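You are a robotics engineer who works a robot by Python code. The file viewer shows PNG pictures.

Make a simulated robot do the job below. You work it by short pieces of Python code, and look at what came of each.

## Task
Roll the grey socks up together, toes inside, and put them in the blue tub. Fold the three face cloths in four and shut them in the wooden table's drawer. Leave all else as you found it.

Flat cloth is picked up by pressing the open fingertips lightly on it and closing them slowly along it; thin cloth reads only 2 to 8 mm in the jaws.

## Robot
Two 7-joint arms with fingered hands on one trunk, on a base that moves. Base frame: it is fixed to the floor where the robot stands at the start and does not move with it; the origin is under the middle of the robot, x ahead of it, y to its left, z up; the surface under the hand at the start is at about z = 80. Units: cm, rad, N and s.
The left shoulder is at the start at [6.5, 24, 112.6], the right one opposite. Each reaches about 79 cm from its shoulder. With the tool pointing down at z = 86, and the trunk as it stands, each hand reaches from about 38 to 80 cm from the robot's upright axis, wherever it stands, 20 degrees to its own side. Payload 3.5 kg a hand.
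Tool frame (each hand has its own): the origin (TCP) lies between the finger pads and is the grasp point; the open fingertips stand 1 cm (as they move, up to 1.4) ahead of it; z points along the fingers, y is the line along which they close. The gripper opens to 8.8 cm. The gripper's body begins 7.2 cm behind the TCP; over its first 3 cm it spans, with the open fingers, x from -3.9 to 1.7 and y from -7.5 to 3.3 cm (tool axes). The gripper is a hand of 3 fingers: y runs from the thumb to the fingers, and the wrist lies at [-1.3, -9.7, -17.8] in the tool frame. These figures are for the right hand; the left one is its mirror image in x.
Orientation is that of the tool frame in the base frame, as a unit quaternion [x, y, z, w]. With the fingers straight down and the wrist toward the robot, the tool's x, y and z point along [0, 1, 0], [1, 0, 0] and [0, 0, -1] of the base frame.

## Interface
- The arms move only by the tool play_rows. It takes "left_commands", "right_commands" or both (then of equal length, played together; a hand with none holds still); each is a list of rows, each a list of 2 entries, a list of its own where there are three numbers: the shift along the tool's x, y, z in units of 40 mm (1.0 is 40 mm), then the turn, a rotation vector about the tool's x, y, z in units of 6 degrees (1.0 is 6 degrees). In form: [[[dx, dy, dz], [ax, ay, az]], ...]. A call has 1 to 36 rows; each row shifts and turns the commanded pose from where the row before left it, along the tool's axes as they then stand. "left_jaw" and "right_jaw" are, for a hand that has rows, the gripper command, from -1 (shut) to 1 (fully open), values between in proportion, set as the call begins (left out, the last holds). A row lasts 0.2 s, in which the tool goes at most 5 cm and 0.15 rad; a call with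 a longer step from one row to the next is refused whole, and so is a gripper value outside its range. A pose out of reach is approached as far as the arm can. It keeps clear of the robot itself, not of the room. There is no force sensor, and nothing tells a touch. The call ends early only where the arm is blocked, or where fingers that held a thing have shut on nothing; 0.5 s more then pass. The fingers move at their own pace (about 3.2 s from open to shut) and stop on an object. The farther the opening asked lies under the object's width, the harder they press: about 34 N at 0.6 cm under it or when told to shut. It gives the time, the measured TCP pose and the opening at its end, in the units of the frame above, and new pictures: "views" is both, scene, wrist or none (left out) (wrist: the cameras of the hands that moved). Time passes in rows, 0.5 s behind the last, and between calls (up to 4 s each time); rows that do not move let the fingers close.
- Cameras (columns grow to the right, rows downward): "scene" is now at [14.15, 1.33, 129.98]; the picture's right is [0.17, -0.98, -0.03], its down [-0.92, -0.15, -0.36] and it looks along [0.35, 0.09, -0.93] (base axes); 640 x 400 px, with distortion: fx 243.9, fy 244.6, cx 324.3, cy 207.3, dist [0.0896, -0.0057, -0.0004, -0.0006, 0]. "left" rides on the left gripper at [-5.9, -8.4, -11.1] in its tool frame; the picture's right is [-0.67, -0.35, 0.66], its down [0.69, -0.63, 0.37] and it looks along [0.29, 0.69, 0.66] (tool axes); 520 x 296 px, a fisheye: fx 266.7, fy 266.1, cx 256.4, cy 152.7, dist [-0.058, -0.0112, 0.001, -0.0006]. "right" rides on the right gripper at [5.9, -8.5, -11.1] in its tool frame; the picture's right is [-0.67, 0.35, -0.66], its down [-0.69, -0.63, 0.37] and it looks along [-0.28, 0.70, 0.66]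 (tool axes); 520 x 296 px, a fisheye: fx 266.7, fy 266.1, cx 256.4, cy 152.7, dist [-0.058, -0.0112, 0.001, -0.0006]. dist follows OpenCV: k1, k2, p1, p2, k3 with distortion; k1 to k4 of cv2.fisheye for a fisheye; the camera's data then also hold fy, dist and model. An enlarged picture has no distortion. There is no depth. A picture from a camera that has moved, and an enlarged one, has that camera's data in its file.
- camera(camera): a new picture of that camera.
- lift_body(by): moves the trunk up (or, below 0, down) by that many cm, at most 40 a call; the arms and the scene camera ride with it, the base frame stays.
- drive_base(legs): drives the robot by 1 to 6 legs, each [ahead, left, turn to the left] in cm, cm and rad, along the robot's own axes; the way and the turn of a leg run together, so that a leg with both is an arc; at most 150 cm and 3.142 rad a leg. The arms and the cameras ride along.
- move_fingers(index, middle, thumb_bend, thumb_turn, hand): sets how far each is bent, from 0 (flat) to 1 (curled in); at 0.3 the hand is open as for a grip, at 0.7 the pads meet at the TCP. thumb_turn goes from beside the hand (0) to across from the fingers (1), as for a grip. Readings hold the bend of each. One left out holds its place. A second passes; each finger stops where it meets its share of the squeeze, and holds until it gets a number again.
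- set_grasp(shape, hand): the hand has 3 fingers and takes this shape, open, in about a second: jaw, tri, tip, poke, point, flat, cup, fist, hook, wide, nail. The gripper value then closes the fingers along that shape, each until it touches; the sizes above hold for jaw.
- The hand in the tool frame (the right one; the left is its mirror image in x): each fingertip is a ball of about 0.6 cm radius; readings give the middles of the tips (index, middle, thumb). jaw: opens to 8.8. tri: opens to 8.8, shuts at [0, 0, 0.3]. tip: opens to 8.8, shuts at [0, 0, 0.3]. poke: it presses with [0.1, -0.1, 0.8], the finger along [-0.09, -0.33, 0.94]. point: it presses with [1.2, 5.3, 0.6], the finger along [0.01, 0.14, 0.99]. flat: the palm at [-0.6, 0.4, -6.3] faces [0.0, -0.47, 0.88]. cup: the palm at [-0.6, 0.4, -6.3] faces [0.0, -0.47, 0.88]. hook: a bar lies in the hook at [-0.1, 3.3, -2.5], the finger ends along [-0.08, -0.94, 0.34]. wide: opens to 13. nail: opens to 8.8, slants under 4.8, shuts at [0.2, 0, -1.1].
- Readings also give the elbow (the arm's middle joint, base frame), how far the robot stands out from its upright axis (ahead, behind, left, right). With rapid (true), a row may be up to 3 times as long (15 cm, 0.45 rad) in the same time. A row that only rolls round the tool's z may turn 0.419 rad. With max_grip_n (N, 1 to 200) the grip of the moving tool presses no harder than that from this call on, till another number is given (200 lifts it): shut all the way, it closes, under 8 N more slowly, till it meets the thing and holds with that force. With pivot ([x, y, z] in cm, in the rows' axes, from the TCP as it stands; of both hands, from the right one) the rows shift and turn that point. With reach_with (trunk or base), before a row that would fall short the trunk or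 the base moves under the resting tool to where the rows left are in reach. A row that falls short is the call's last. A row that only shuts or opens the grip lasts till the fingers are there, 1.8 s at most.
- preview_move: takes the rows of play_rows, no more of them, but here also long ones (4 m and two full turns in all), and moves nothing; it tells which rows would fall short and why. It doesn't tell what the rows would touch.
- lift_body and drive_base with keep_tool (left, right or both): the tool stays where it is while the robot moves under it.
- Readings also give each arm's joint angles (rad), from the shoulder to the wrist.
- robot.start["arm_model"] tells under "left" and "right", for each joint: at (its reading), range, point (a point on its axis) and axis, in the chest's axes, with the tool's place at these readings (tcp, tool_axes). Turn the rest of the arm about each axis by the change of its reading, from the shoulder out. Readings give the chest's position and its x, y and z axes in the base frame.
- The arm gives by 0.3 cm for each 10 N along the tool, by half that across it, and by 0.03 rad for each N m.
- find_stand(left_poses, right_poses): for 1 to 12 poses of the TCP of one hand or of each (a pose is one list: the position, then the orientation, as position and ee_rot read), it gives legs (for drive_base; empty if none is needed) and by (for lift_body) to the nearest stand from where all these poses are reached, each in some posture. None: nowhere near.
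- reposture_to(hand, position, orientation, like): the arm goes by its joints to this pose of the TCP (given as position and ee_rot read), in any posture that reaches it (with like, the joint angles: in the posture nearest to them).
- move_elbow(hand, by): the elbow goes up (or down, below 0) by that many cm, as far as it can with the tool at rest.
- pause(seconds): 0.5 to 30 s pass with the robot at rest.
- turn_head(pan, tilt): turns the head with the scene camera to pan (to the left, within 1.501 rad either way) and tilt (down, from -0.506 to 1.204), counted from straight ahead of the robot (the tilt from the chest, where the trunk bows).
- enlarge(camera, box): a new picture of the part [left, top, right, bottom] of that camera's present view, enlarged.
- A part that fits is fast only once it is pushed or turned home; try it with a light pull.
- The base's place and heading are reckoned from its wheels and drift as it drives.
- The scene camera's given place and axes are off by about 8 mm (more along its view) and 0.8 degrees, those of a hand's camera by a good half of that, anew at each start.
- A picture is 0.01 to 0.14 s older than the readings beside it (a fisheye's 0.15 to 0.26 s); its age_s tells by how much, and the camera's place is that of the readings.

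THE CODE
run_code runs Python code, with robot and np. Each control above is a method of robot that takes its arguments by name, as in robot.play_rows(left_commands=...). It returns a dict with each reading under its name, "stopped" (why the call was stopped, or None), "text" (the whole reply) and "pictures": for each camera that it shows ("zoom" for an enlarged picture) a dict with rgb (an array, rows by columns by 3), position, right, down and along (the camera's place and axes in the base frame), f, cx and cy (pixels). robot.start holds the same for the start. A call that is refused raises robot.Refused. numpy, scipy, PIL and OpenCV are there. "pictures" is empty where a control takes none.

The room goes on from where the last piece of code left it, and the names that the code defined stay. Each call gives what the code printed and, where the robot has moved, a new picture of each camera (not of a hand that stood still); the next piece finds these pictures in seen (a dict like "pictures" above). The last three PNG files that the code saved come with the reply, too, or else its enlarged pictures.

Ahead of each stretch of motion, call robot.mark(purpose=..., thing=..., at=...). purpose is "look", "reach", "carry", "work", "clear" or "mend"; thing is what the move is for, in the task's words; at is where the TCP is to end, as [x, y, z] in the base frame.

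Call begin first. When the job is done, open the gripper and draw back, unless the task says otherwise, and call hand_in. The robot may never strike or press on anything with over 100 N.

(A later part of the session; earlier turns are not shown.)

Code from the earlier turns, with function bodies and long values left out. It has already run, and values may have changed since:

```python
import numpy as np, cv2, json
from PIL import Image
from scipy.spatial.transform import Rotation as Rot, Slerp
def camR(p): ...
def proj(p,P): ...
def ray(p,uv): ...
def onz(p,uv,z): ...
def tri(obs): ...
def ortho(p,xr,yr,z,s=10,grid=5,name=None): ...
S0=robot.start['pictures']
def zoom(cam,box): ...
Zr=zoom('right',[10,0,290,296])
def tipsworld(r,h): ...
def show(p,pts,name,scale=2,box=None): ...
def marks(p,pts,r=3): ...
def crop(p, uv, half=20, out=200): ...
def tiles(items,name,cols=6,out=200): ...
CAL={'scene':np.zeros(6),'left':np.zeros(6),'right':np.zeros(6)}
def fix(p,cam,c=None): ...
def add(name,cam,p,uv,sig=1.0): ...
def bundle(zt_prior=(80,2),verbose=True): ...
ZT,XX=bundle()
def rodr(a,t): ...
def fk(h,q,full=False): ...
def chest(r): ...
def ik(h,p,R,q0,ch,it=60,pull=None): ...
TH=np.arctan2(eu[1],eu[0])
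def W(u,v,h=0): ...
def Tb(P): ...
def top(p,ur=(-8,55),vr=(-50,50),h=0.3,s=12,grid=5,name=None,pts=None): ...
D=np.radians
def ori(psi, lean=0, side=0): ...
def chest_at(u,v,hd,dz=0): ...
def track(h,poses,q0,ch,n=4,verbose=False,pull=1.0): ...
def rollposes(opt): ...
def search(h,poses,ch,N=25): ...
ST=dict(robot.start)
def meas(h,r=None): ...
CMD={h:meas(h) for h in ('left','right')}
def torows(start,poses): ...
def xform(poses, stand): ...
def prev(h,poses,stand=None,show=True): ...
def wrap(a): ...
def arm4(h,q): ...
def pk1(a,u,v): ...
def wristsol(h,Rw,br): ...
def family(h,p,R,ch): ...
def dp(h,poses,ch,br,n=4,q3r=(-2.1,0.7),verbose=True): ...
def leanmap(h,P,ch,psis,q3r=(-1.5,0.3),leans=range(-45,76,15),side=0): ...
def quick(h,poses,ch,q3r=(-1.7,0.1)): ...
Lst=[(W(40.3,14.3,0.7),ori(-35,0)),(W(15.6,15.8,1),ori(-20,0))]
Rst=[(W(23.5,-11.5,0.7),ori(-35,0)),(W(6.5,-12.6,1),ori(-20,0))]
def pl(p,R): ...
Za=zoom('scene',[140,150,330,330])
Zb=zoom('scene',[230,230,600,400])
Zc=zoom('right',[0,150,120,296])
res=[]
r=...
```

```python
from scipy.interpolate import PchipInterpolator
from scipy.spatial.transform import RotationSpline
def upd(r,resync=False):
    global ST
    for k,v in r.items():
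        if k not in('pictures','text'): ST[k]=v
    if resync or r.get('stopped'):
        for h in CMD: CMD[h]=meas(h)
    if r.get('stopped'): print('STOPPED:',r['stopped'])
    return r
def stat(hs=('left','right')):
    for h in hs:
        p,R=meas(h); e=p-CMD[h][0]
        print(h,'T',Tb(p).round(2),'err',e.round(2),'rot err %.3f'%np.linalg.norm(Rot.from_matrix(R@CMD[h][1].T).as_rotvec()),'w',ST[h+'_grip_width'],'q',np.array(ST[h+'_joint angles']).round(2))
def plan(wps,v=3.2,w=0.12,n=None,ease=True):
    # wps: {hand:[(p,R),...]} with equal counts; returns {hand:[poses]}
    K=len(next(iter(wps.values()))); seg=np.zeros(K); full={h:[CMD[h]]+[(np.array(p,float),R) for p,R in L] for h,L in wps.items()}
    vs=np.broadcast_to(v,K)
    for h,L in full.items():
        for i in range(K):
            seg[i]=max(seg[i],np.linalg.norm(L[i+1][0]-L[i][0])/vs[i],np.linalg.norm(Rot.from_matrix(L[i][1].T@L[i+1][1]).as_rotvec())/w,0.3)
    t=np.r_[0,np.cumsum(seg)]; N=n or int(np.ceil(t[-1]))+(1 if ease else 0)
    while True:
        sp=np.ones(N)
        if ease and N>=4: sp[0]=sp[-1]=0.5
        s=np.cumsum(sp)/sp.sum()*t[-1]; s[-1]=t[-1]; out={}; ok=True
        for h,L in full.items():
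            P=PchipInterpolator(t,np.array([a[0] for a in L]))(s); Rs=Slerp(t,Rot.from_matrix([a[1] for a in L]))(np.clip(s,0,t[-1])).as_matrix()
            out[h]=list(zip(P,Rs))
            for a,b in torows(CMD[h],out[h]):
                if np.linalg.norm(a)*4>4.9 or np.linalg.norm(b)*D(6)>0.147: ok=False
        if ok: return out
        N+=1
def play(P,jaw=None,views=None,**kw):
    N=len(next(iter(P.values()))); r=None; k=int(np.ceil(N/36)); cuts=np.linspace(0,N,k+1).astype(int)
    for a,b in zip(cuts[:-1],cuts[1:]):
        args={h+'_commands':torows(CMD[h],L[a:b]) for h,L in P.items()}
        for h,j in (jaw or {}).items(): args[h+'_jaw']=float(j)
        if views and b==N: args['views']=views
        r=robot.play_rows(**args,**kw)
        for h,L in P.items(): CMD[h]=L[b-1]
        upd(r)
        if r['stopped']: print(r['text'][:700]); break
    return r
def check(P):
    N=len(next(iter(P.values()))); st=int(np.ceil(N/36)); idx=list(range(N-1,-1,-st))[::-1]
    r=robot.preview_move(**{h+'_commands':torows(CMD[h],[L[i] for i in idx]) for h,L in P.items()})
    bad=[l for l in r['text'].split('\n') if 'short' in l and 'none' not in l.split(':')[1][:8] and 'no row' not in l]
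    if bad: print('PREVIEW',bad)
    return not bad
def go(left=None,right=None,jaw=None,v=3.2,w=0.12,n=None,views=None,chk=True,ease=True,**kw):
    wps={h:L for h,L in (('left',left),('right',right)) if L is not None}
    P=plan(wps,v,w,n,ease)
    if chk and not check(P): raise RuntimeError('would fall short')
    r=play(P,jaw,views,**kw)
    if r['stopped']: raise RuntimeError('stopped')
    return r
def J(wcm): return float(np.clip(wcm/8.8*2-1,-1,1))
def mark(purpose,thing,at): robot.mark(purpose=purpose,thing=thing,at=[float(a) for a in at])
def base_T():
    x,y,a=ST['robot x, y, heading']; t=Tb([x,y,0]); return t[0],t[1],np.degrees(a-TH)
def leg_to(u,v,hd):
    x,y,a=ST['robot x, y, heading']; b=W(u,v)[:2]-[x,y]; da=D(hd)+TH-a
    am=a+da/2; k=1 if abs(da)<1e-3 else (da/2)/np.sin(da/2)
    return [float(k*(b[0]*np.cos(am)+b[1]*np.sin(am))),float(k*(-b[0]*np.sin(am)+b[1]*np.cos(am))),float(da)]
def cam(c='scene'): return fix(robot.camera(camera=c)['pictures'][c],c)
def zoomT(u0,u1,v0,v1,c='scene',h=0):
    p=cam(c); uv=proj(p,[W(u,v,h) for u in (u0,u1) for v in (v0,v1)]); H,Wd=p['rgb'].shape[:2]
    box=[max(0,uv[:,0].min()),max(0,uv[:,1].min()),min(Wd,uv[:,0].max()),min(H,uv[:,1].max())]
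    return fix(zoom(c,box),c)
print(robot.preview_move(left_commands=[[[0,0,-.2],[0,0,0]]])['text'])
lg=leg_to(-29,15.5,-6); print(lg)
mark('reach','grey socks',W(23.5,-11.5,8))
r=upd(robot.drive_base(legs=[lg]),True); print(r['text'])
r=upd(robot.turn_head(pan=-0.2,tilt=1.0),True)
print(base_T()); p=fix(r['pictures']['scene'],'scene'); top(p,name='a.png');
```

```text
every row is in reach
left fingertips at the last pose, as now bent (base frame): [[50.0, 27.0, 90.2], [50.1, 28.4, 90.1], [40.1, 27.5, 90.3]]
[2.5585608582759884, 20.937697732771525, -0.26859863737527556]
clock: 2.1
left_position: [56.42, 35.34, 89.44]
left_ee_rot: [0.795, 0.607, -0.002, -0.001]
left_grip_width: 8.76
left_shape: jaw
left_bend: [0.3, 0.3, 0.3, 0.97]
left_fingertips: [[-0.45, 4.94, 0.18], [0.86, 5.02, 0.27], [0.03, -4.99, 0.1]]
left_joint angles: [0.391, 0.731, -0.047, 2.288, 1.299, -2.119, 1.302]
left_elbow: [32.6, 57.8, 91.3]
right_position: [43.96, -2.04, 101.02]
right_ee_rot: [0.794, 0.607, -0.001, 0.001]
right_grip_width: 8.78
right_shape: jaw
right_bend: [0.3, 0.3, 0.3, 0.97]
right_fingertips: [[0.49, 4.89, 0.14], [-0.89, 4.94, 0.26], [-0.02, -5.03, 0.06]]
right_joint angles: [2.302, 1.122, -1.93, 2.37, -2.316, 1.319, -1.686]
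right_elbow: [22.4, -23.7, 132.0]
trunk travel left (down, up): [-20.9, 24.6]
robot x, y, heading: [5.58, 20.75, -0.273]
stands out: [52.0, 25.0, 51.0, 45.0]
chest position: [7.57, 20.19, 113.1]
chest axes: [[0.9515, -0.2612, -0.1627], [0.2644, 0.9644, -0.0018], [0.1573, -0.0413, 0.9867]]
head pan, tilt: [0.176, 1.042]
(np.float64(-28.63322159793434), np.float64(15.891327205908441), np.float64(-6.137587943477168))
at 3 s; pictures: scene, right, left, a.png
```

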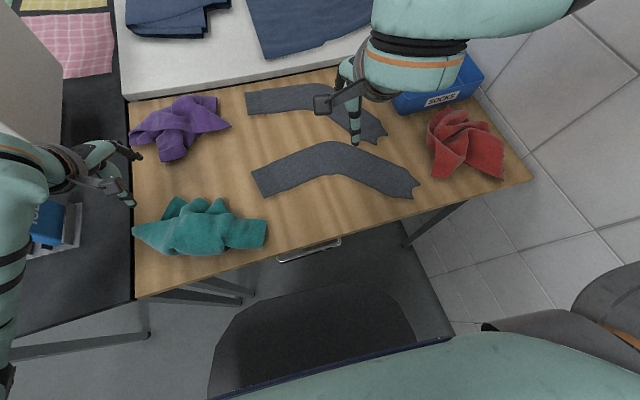

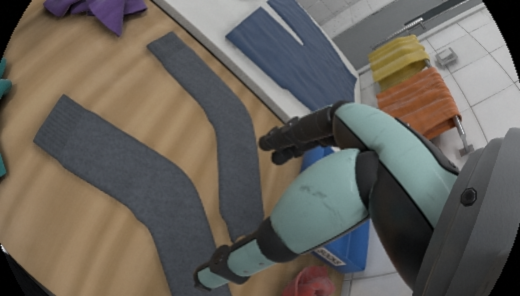

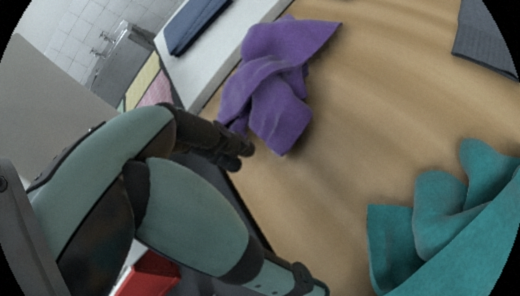

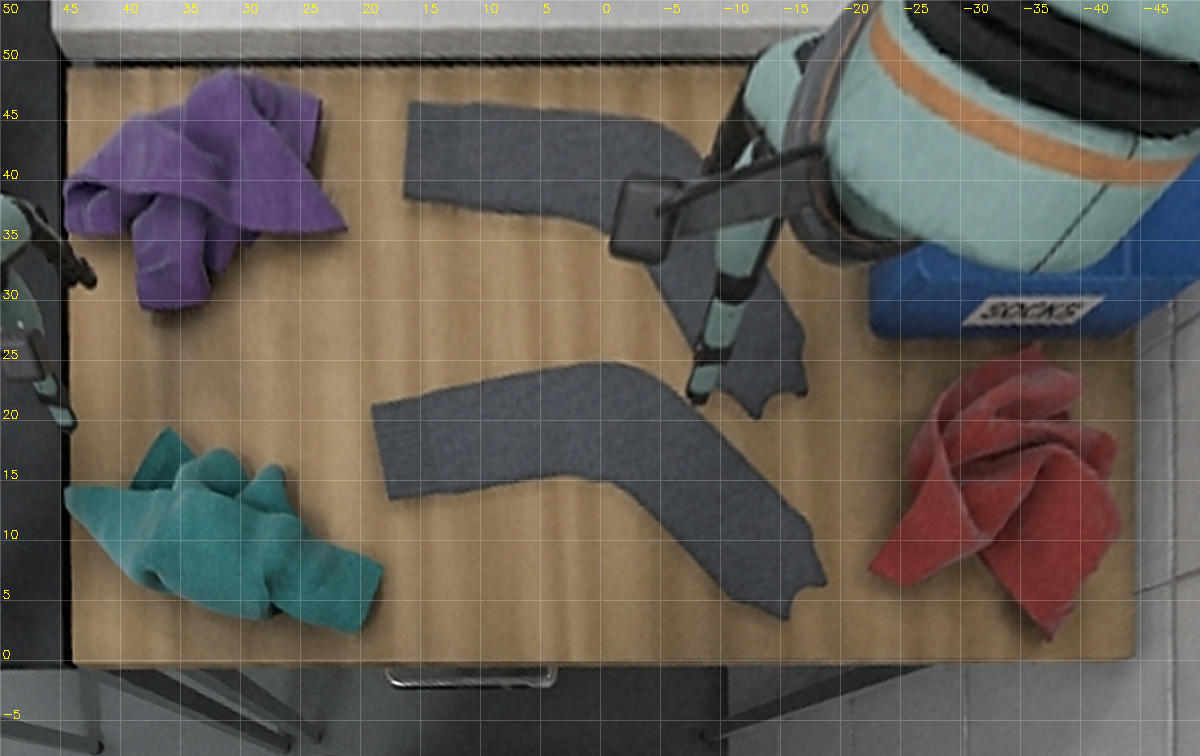

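```python
S1=cam(); S1p=zoomT(27,50,19,46); S1t=zoomT(0,22,16,46); S1r=zoomT(0,28,-44,-20); S1h=zoomT(-5,3,0,22,h=-5)
ch=chest(ST)
for psi in (-94,-80,-65):
    print(psi,quick('left',[(W(42.4,13,0.7),ori(psi)),(W(42.4,13,10),ori(psi)),(W(17.9,15.3,1),ori(psi+15))],ch)[-1])
o=dp('right',[(W(21,-12,18),ori(20)),(W(24.5,-13.3,0.7),ori(29)),(W(7.3,-14.3,1),ori(45))]+rollposes('P'),ch,-1,verbose=2)
qlike=o[0][0][0]
Image.fromarray(top(S1,ur=(0,50),vr=(-25,25),s=16)).save('a.png')
```

```text
-94 [-9, -9, np.float64(0.7285637441283583)]
-80 [-9, -9, np.float64(0.6495064639742887)]
-65 [-9, -9, np.float64(0.582119025091985)]
  br -1 margin 0.28 jump 0.47 min|q6| 0.93
     [ 1.01  1.22 -0.6   1.99  1.64 -1.47  0.91] m 0.53 [ -9. -35.  29.]
     [ 0.74  0.92 -0.6   1.64  1.38 -1.15  0.33] m 0.87 [-10. -31.  18.]
     [ 0.23  1.27 -0.4   2.17  1.5  -0.98  0.09] m 0.34 [-23. -37.  23.]
     [-0.14  0.58  0.2   2.07  1.87 -1.18 -0.67] m 0.45 [-33. -25.   8.]
     [ 1.08  0.84 -1.    1.72  2.16 -2.4   1.05] m 0.46 [ -2. -27.  22.]
     [ 0.13  0.42 -0.    1.99  1.51 -1.17 -0.45] m 0.52 [-24. -21.   5.]
     [ 1.25  0.47 -1.    1.23  2.08 -2.43  0.96] m 0.43 [  4. -16.  22.]
     [ 0.78  0.36 -0.2   1.16  2.31 -2.01 -0.8 ] m 0.56 [ -5. -18.  11.]
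     [ 1.4   0.27 -1.2   1.16  1.79 -2.16  0.04] m 0.67 [ 5. -9. 24.]
     [ 0.8   0.23 -0.4   1.25  2.1  -1.68 -0.81] m 0.64 [ -4. -13.  10.]
     [ 1.62 -0.12 -1.4   0.68  1.91 -1.96 -0.06] m 0.28 [ 4.  4. 27.]
at 3 s; pictures: a.png
```

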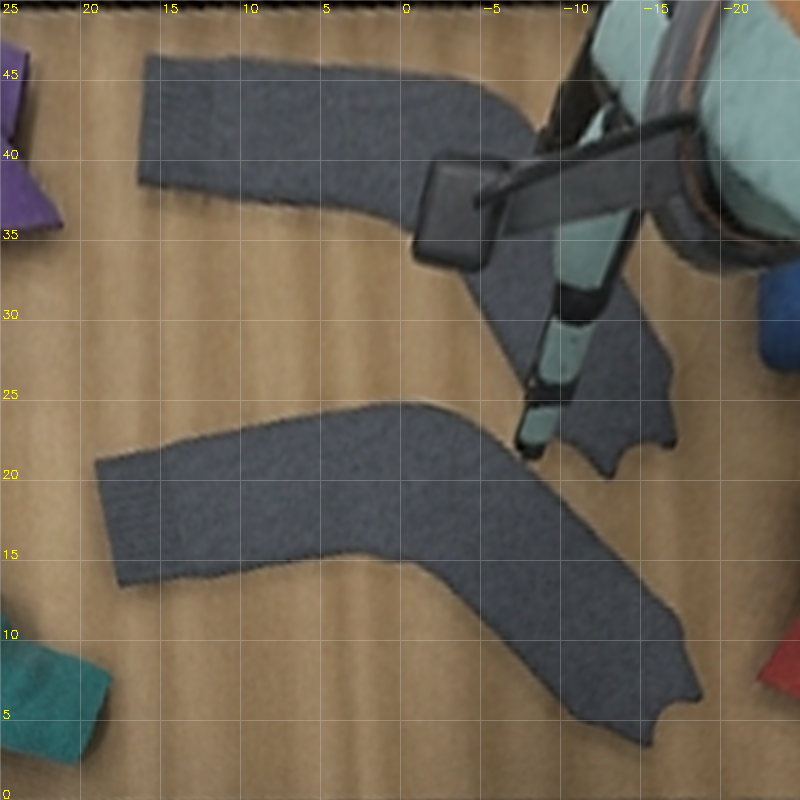

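```python
for psi in (-90,-80):
  for sd in (12,18,24):
    print(psi,sd,np.round(quick('left',[(W(42.2,13,0.7),ori(psi,0,sd)),(W(40,13,10),ori(psi,0,sd)),(W(17.9,15.3,1),ori(psi+15,0,sd))],ch)[-1],2))
P0=(W(21,-12,18),ori(20))
mark('reach','grey socks',W(24.5,-13.3,0.7))
r=upd(robot.reposture_to(hand='right',position=P0[0].tolist(),orientation=Rot.from_matrix(P0[1]).as_quat().tolist(),like=[0.85,1.05,-0.45,2.0,1.65,-1.6,0.85]),True)
print(r['text']); stat()
```

```text
-90 12 [-9.   -0.05  0.59]
-90 18 [-9.    0.21  0.54]
-90 24 [-9.    0.38  0.5 ]
-80 12 [-9.    0.17  0.56]
-80 18 [-9.    0.35  0.51]
-80 24 [0.04 0.49 0.48]
clock: 7.8
left_position: [56.33, 35.17, 89.51]
left_ee_rot: [0.795, 0.607, -0.001, -0.001]
left_grip_width: 8.76
left_shape: jaw
left_bend: [0.3, 0.3, 0.3, 0.97]
left_fingertips: [[-0.45, 4.94, 0.18], [0.86, 5.02, 0.27], [0.03, -4.99, 0.1]]
left_joint angles: [0.389, 0.728, -0.047, 2.288, 1.297, -2.119, 1.3]
left_elbow: [32.5, 57.7, 91.2]
right_position: [49.95, -15.0, 98.22]
right_ee_rot: [0.639, 0.769, 0.0, -0.001]
right_grip_width: 8.78
right_shape: jaw
right_bend: [0.3, 0.3, 0.3, 0.97]
right_fingertips: [[0.49, 4.89, 0.14], [-0.89, 4.94, 0.26], [-0.02, -5.03, 0.06]]
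right_joint angles: [0.934, 1.134, -0.466, 1.991, 1.651, -1.607, 0.92]
right_elbow: [17.2, -31.8, 106.5]
trunk travel left (down, up): [-20.9, 24.6]
robot x, y, heading: [5.58, 20.74, -0.273]
stands out: [59.0, 25.0, 50.0, 55.0]
chest position: [7.48, 19.99, 113.13]
chest axes: [[0.9516, -0.261, -0.1621], [0.2645, 0.9644, 0.0001], [0.1563, -0.043, 0.9868]]
head pan, tilt: [-0.202, 1.002]
left T [19.04 38.5   9.33] err [0. 0. 0.] rot err 0.000 w 8.76 q [ 0.39  0.73 -0.05  2.29  1.3  -2.12  1.3 ]
right T [ 21.03 -12.03  18.04] err [0. 0. 0.] rot err 0.000 w 8.78 q [ 0.93  1.13 -0.47  1.99  1.65 -1.61  0.92]
at 8 s; pictures: scene, right
```

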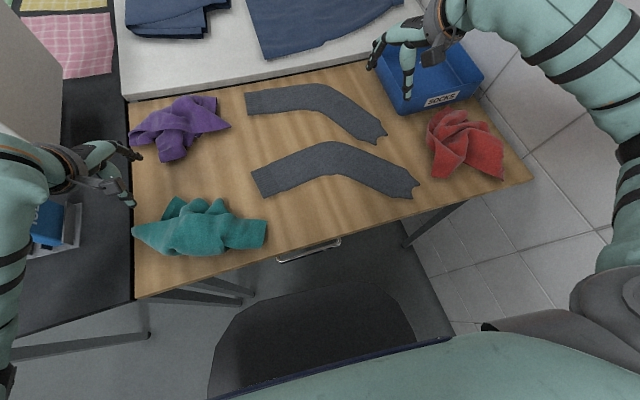

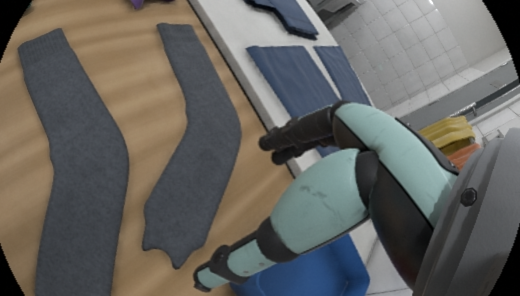

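```python
S2=zoomT(0,50,-22,22); Stub=zoomT(24,52,-50,-20,h=4); R2=fix(zoom('right',[0,0,380,296]),'right')
Image.fromarray(np.hstack([top(S2,ur=(0,50),vr=(-22,22),s=15),top(R2,ur=(0,50),vr=(-22,22),s=15)])).save('a.png')
Image.fromarray(Stub['rgb']).save('b.png')
for psi,sd,ln in [(-90,20,0),(-80,20,0),(-70,15,0),(-70,20,0),(-60,12,0),(-60,18,0),(-45,10,0),(-30,0,0)]:
    r=prev('left',[(W(35,18,8),ori(psi,ln,sd)),(W(42,13,4),ori(psi,ln,sd)),(W(42,13,0.3),ori(psi,ln,sd))],show=False); print(psi,sd,r['text'].split('\n')[0][:150])
```

```text
-90 20 left hand would fall short: row 3 (row 3: the arm is stretched; short by 2.4 cm and 0.0 rad; the last pose is in reach with the trunk moved by -10.0 c
-80 20 every row is in reach
-70 15 every row is in reach
-70 20 every row is in reach
-60 12 every row is in reach
-60 18 every row is in reach
-45 10 every row is in reach
-30 0 every row is in reach
at 8 s; pictures: scene, a.png, b.png
```

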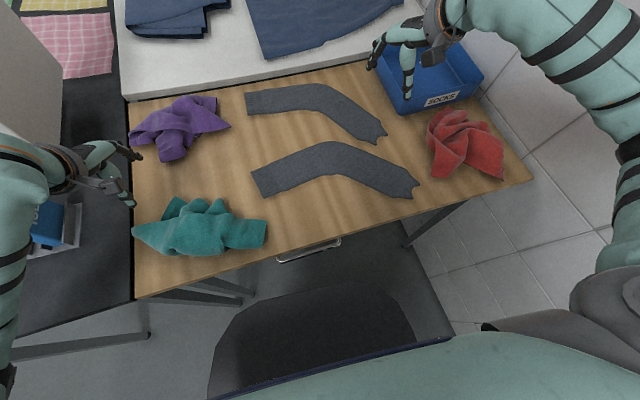

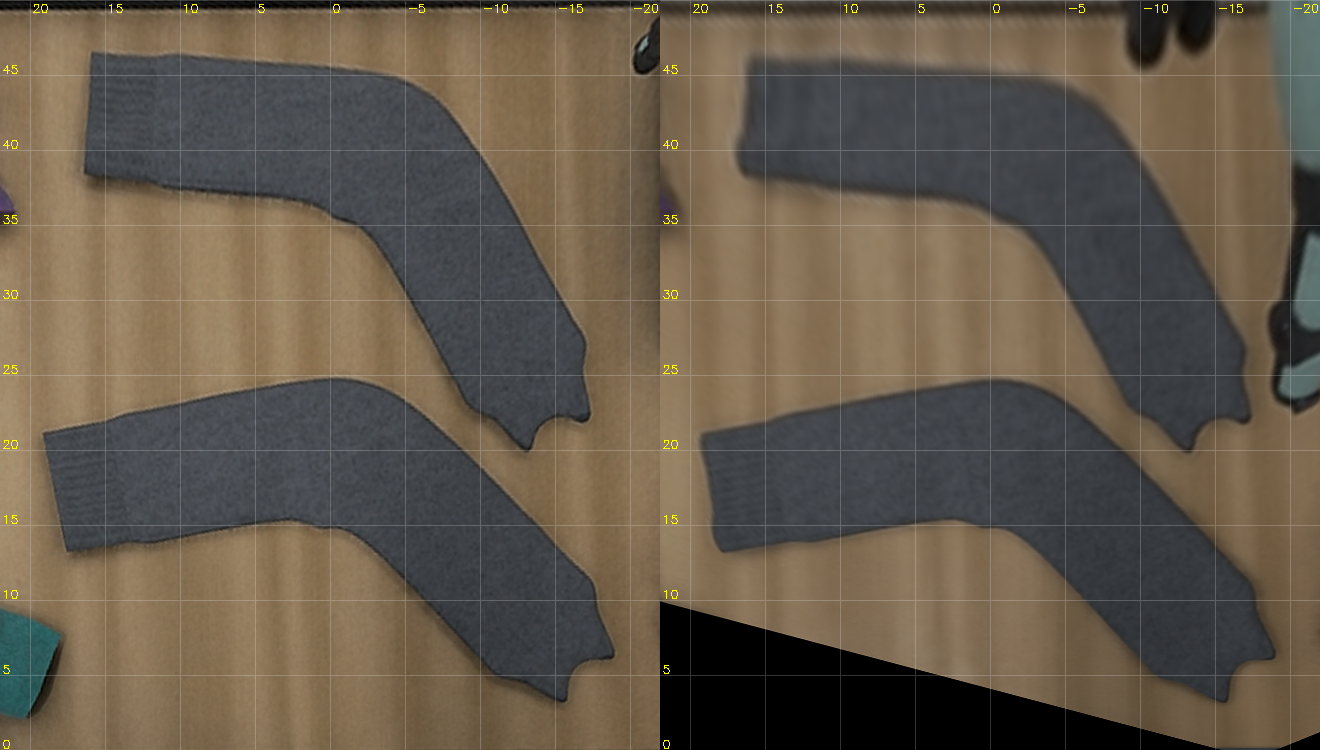

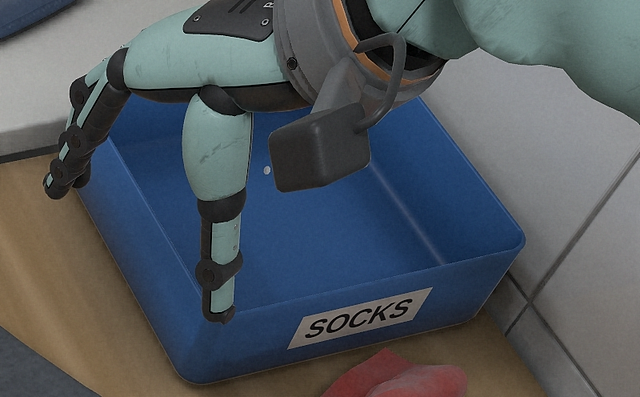

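```python
gL=np.array([42.0,12.9]); gR=np.array([24.8,-13.1]); RL=ori(-70,0,15); RR=ori(29)
mark('reach','grey socks',W(*gR,0.8))
r=go(left=[(W(36,19,10),ori(-55,0,12)),(W(*gL,2.6),RL)],right=[(W(24,-12.8,8),ori(27)),(W(*gR,2.6),RR)],jaw={'left':J(4.4),'right':J(4.4)})
stat()
for h in ('left','right'): print(h,ST[h+'_fingertips'],ST[h+'_bend'],Tb(tipsworld(ST,h)))
```

```text
left T [42.15 12.8   2.6 ] err [ 0.13 -0.13 -0.  ] rot err 0.004 w 4.36 q [ 1.31  0.19 -0.41  0.56  1.23 -1.12 -0.63]
right T [ 24.81 -13.16   2.53] err [-0.   -0.06 -0.07] rot err 0.004 w 4.38 q [ 0.72  0.89 -0.5   1.68  1.39 -1.28  0.36]
left [[-0.43, 2.75, 0.27], [0.91, 2.79, 0.34], [0.05, -2.78, 0.23]] [0.5, 0.5, 0.5, 1.0] [[42.76 10.09  2.23]
 [44.   10.5   2.51]
 [41.31 15.45  2.38]]
right [[0.48, 2.83, 0.32], [-0.83, 2.82, 0.28], [-0.12, -2.74, 0.24]] [0.5, 0.5, 0.5, 1.0] [[ 27.05 -11.38   2.21]
 [ 27.68 -12.53   2.25]
 [ 22.47 -14.59   2.29]]
at 11 s; pictures: scene, right, left
```

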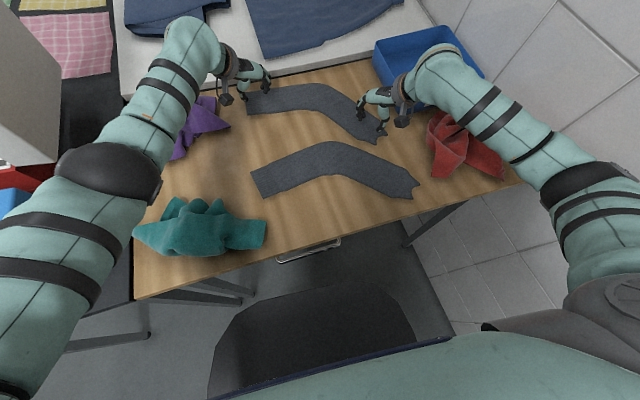

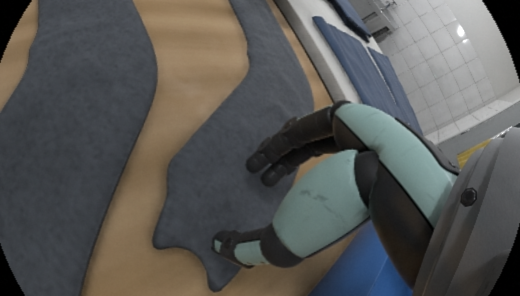

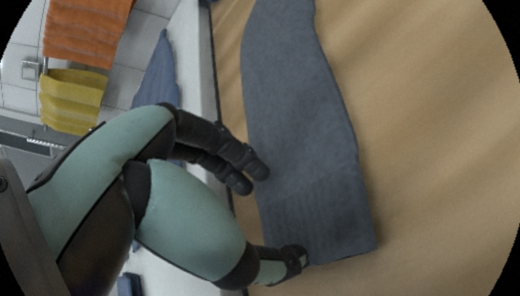

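```python
gL=np.array([42.0,12.5]); gR=np.array([25.2,-12.85])
r=go(left=[(W(*gL,0.85),RL)],right=[(W(*gR,0.85),RR)],v=0.6)
stat()
for h in ('left','right'): print(h,ST[h+'_fingertips'],ST[h+'_bend'],Tb(tipsworld(ST,h)))
```

```text
left T [42.22 12.36  0.98] err [ 0.2  -0.17  0.13] rot err 0.006 w 4.33 q [ 1.35  0.14 -0.4   0.4   1.24 -1.02 -0.75]
right T [ 25.18 -12.87   0.95] err [-0.02 -0.01  0.1 ] rot err 0.005 w 4.36 q [ 0.72  0.86 -0.51  1.64  1.36 -1.24  0.33]
left [[-0.46, 2.76, 0.29], [0.91, 2.79, 0.34], [0.05, -2.78, 0.23]] [0.51, 0.5, 0.5, 1.0] [[42.81  9.64  0.59]
 [44.08 10.07  0.9 ]
 [41.38 15.01  0.75]]
right [[0.47, 2.65, 0.32], [-0.83, 2.82, 0.28], [-0.12, -2.74, 0.24]] [0.51, 0.5, 0.5, 1.0] [[ 27.28 -11.18   0.63]
 [ 28.06 -12.24   0.68]
 [ 22.84 -14.29   0.7 ]]
at 12 s; pictures: scene, right, left
```

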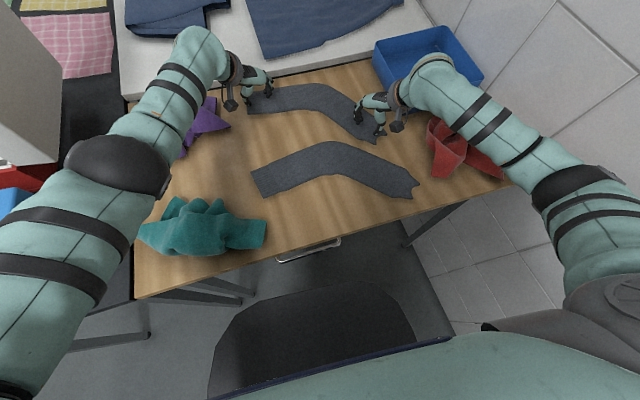

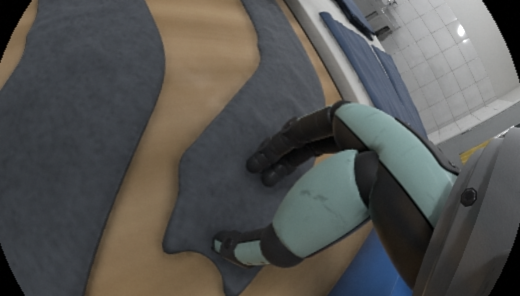

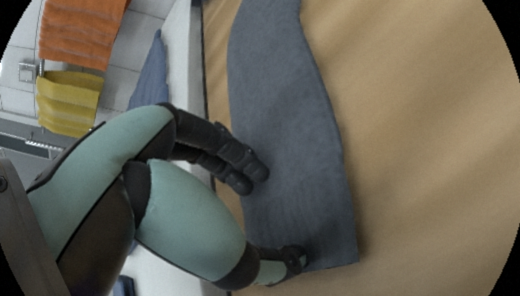

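```python
mark('work','grey socks',W(*gR,0.7))
r=go(left=[(W(*gL,0.65),RL)],right=[(W(*gR,0.7),RR)],n=9,jaw={'left':-1,'right':-1})
stat()
for h in ('left','right'): print(h,ST[h+'_fingertips'],ST[h+'_bend'],Tb(tipsworld(ST,h)))
a=zoom('right',[130,90,330,296]); b=zoom('left',[190,90,390,296])
Image.fromarray(np.hstack([b['rgb'],a['rgb']])).save('a.png')
```

```text
left T [42.14 12.29  1.03] err [ 0.11 -0.23  0.38] rot err 0.008 w 0.0 q [ 1.36  0.14 -0.39  0.39  1.24 -1.02 -0.76]
right T [ 25.19 -12.82   0.95] err [-0.01  0.04  0.25] rot err 0.004 w 0.0 q [ 0.72  0.85 -0.52  1.63  1.36 -1.24  0.32]
left [[-0.58, 0.28, 0.33], [0.95, 0.42, 0.51], [0.09, -0.89, 0.39]] [0.69, 0.7, 0.7, 1.0] [[41.79 11.86  0.56]
 [43.27 12.25  0.78]
 [42.02 13.19  0.67]]
right [[0.5, -0.09, 0.3], [-0.92, 0.08, 0.33], [-0.09, -0.66, 0.27]] [0.71, 0.72, 0.7, 1.0] [[ 24.87 -12.42   0.65]
 [ 25.7  -13.58   0.62]
 [ 24.65 -13.21   0.68]]
at 17 s; pictures: scene, right, left, a.png
```

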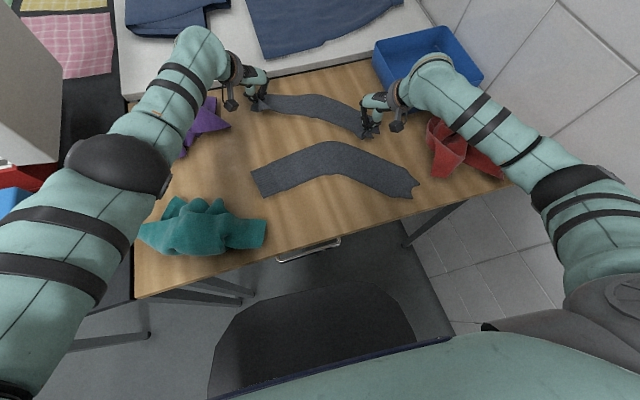

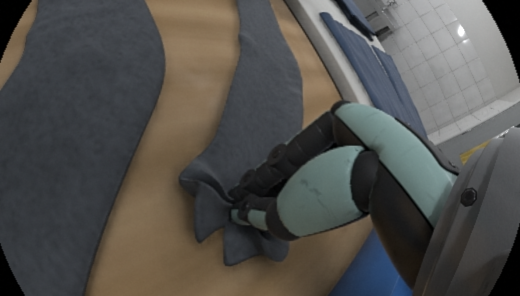

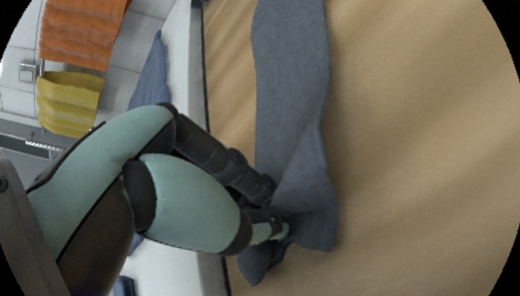

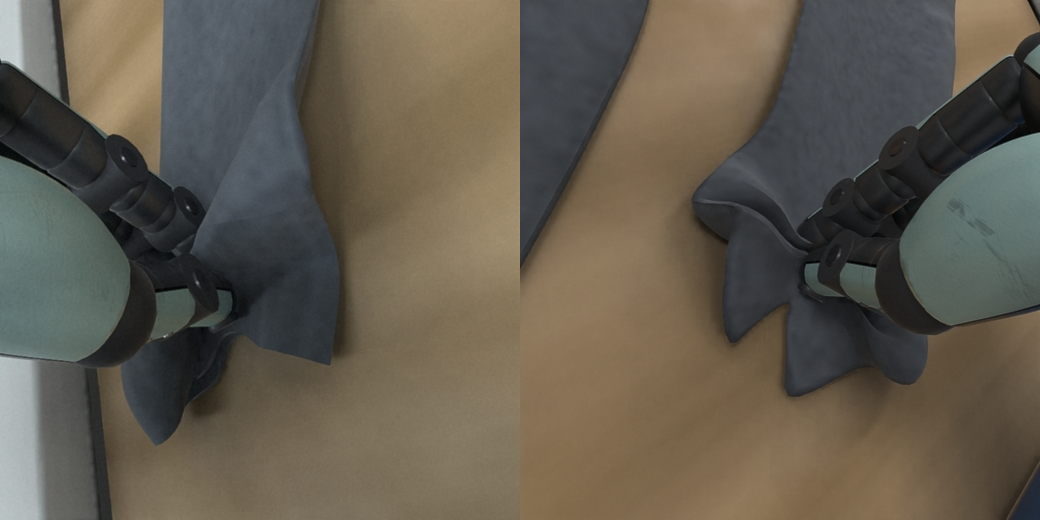

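```python
Bp=np.array([(46.5,15.9),(38.4,16.4),(20.0,-13.2),(22.1,-17.3)]);Ap=np.array([(21.2,19.2),(13.2,17.6),(3.2,-15.6),(6.3,-18.9)])
def rigid(X,Y):
    a=X-X.mean(0); b=Y-Y.mean(0); th=np.arctan2((a[:,0]*b[:,1]-a[:,1]*b[:,0]).sum(),(a*b).sum()); R=np.array([[np.cos(th),-np.sin(th)],[np.sin(th),np.cos(th)]])
    return (lambda x:(np.array(x)-X.mean(0))@R.T+Y.mean(0)),np.degrees(th)
BA,dth=rigid(Bp,Ap); print(dth,BA(Bp)-Ap)
def dirv(psi): return np.array([np.cos(D(psi)),np.sin(D(psi))])
hL=gL+2.0*dirv(-70); hR=gR+2.0*dirv(29)
print(BA(hL),BA(hR),BA(gL),BA(gR))
mark('carry','grey socks',W(*BA(hR),1.3))
f=0.45
r=go(left=[(W(*(hL+[-1,0]),5),RL),(W(*(hL*(1-f)+BA(hL)*f),11),ori(-63,0,10))],right=[(W(*hR,5),RR),(W(*(hR*(1-f)+BA(hR)*f),11),ori(36))],v=2.0)
stat()
a=zoomT(0,50,-22,22,h=5)
```

```text
15.028302630529483 [[ 0.01  0.12]
 [ 0.06  0.1 ]
 [-0.03 -0.05]
 [-0.04 -0.17]]
[18.9  13.23] [  9.54 -12.58] [17.75 14.87] [  8.1  -13.97]
left T [32.   11.8  10.96] err [ 0.01 -0.   -0.04] rot err 0.003 w 0.0 q [ 1.09  0.31 -0.44  1.42  1.24 -1.67  0.22]
right T [ 19.1 -12.2  10.9] err [-0.01 -0.01 -0.1 ] rot err 0.004 w 0.0 q [ 0.72  1.09 -0.42  1.97  1.64 -1.42  0.46]
at 20 s; pictures: scene, right, left, 065_zoom.png
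```

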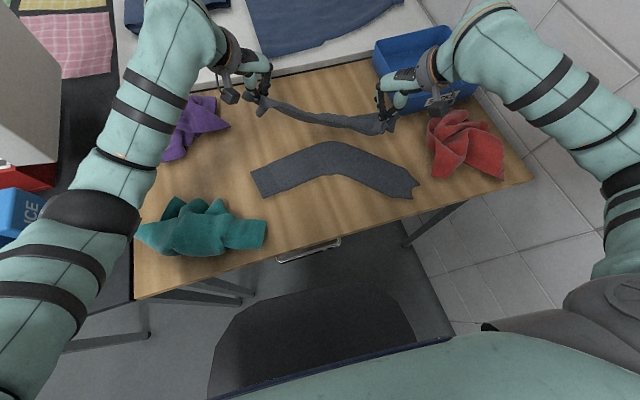

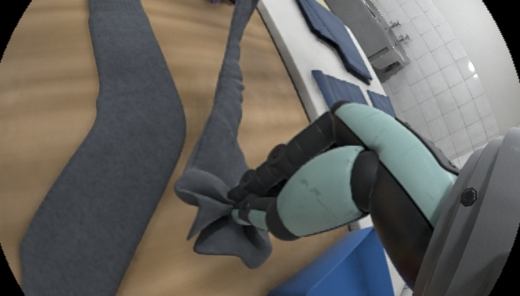

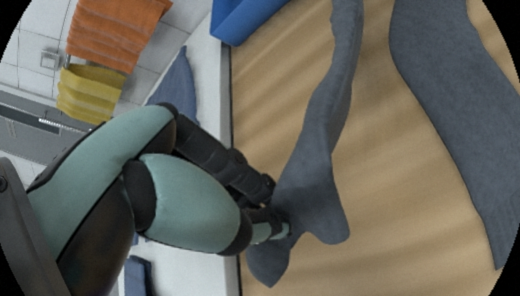

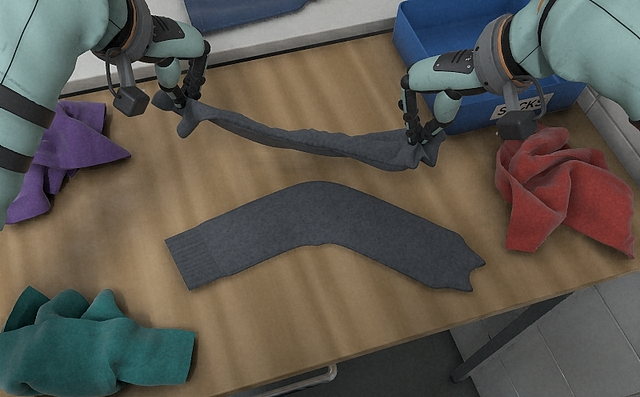

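```python
a=zoomT(15,35,-15,15,h=6); b=fix(zoom('right',[130,0,330,220]),'right'); c=fix(zoom('left',[230,0,430,220]),'left')
pp=[W(25.5,0,h) for h in (0,3,6,9)]
Image.fromarray(marks(a,pp)).save('a.png'); Image.fromarray(np.hstack([marks(c,pp),marks(b,pp)])).save('b.png')
```

```text
at 20 s; pictures: a.png, b.png
```

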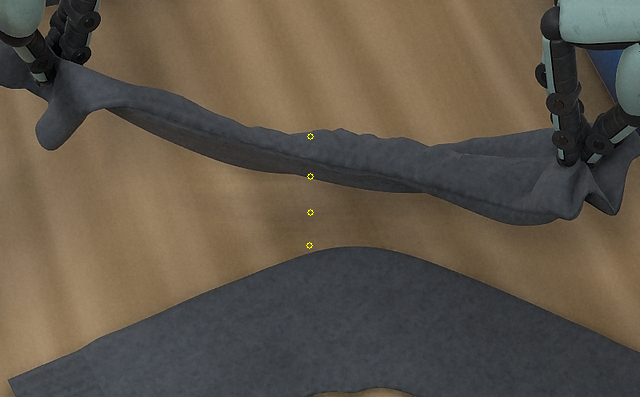

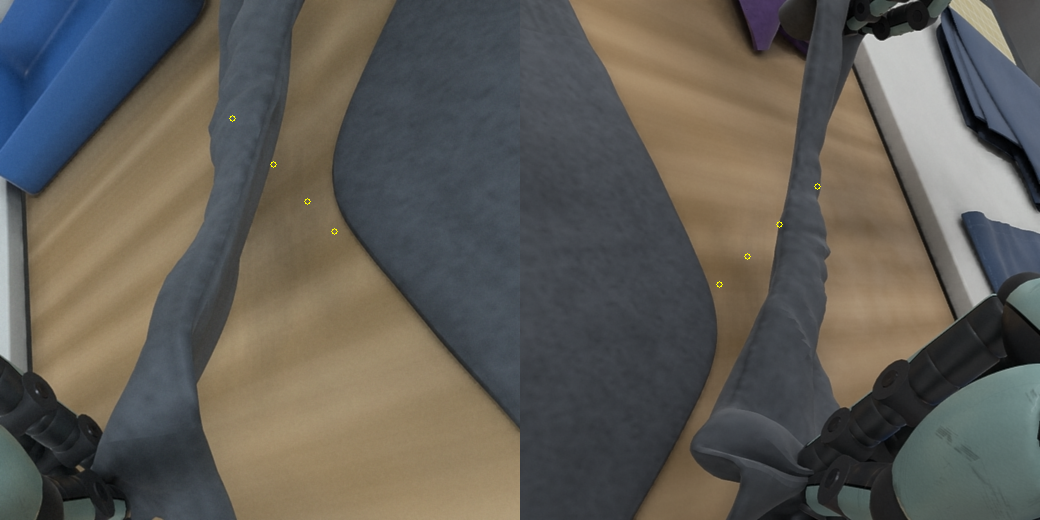

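```python
eL=BA(gL+2.4*dirv(-70)); eR=BA(gR+2.4*dirv(29)); print(eL,eR)
RL=ori(-55,0,3); RR=ori(44)
r=go(left=[(W(*(eL+[5,-.3]),8.5),ori(-58,0,6)),(W(*(eL+[0.3,0]),4.0),RL)],right=[(W(*(eR+[3.5,0]),8.5),ori(41)),(W(*(eR+[0.3,0]),4.0),RR)],v=1.6)
stat()
a=zoomT(0,30,-22,22,h=1)
top(a,ur=(0,32),vr=(-24,24),s=22,name='a.png',pts=list(Ap)+[(24.7,0),(15.2,2),(14.7,-.5)]);
```

```text
[19.13 12.91] [  9.82 -12.3 ]
left T [19.32 12.93  4.12] err [-0.1   0.04  0.12] rot err 0.003 w 0.0 q [ 0.74  0.35 -0.55  1.91  1.13 -1.76  0.61]
right T [ 10.17 -12.22   3.95] err [ 0.06  0.07 -0.05] rot err 0.001 w 0.0 q [ 0.34  1.14 -0.32  2.18  1.53 -1.24  0.26]
at 23 s; pictures: scene, right, left, a.png
```

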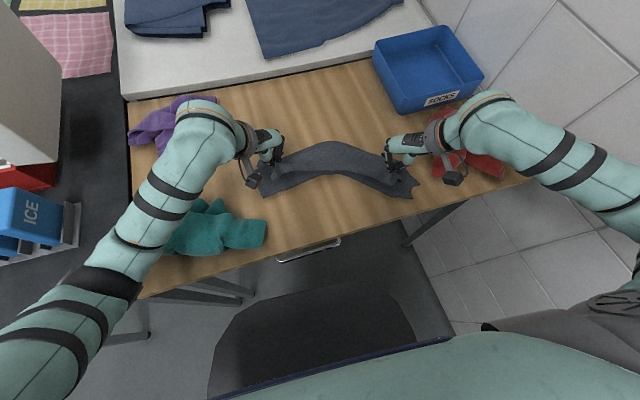

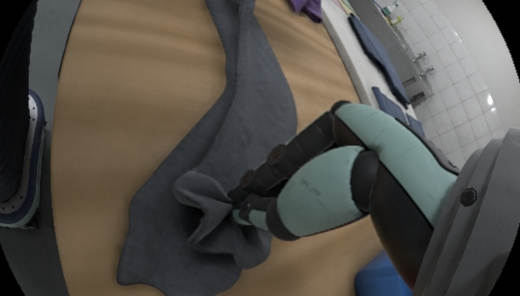

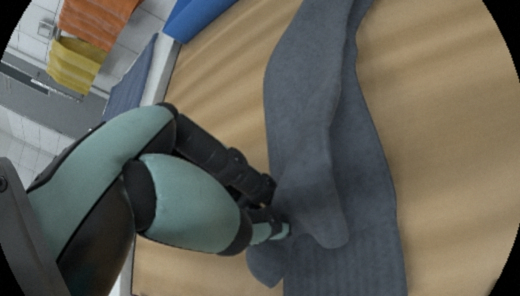

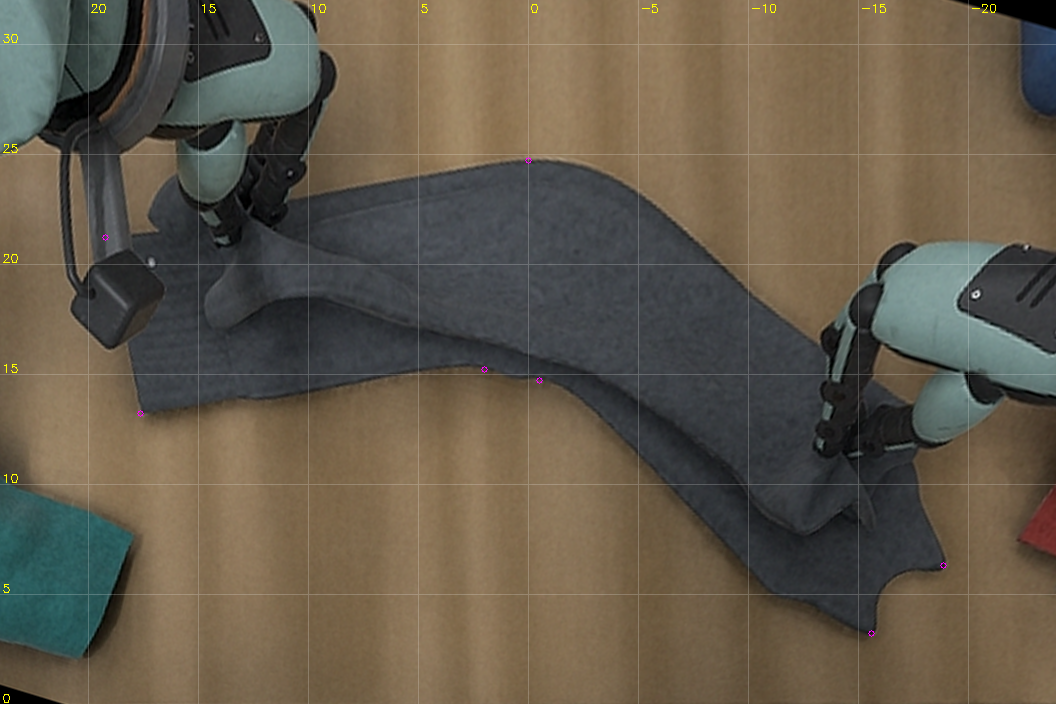

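```python
r=go(left=[(W(*(eL+[-0.3,0]),1.35),RL)],right=[(W(*eR,1.35),RR)],v=1.0); stat()
mark('clear','grey socks',W(*BA(gR),4))
oL=BA(gL)+[-0.3,0]; oR=BA(gR)
r=go(left=[(W(*oL,1.35),RL)],right=[(W(*oR,1.35),RR)],n=8,jaw={'left':J(4.6),'right':J(4.6)},ease=False); stat()
a=zoomT(0,30,-22,22,h=1)
top(a,ur=(0,32),vr=(-24,24),s=22,name='a.png',pts=list(Ap)+[(24.7,0),(15.2,2),(14.7,-.5)]);
```

```text
left T [18.7  13.    1.55] err [-0.11  0.11  0.2 ] rot err 0.003 w 0.0 q [ 0.68  0.35 -0.58  1.89  1.06 -1.68  0.56]
right T [  9.84 -12.22   1.4 ] err [0.03 0.07 0.05] rot err 0.002 w 0.0 q [ 0.3   1.09 -0.35  2.15  1.47 -1.2   0.2 ]
left T [17.4  14.98  1.53] err [-0.03  0.12  0.18] rot err 0.005 w 4.58 q [ 0.62  0.39 -0.55  1.97  1.07 -1.7   0.56]
right T [  8.11 -13.91   1.29] err [ 0.02  0.05 -0.06] rot err 0.002 w 4.69 q [ 0.2   1.13 -0.28  2.18  1.5  -1.16  0.14]
at 26 s; pictures: scene, right, left, a.png
```

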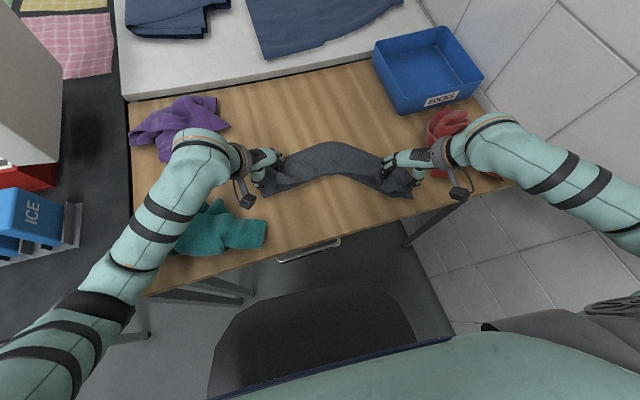

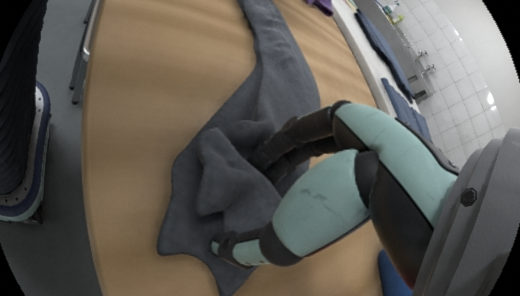

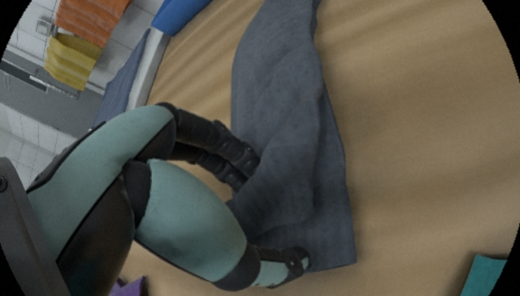

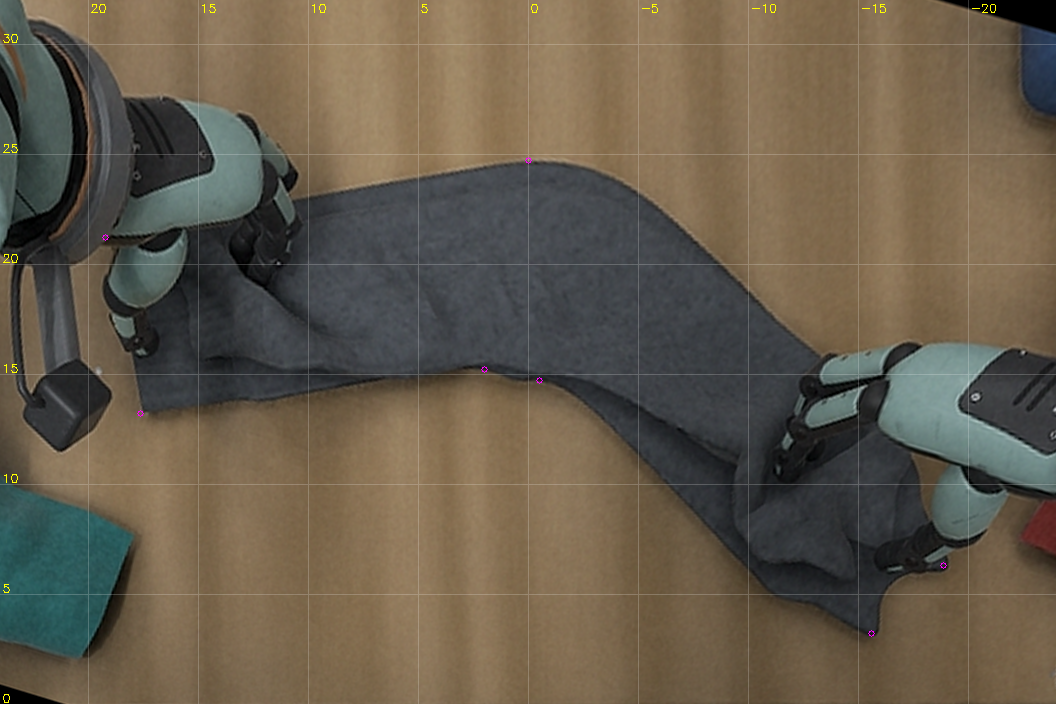

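```python
r=go(left=[(W(*oL,5),RL)],right=[(W(*(oR-1.0*dirv(44)),5),RR)],v=1.5)
a=zoomT(0,30,-22,22,h=1)
top(a,ur=(0,32),vr=(-24,24),s=22,name='a.png',pts=list(Ap)+[(24.7,0),(15.2,2),(14.7,-.5)]);
b=fix(zoom('right',[110,90,330,296]),'right'); c=fix(zoom('left',[190,90,410,296]),'left')
Image.fromarray(np.hstack([c['rgb'],b['rgb']])).save('b.png')
Image.fromarray(np.hstack([top(c,ur=(10,26),vr=(5,21),s=32,h=.7),top(b,ur=(0,16),vr=(-22,-6),s=32,h=.7)])).save('c.png')
```

```text
at 28 s; pictures: scene, right, left, a.png, b.png, c.png
```

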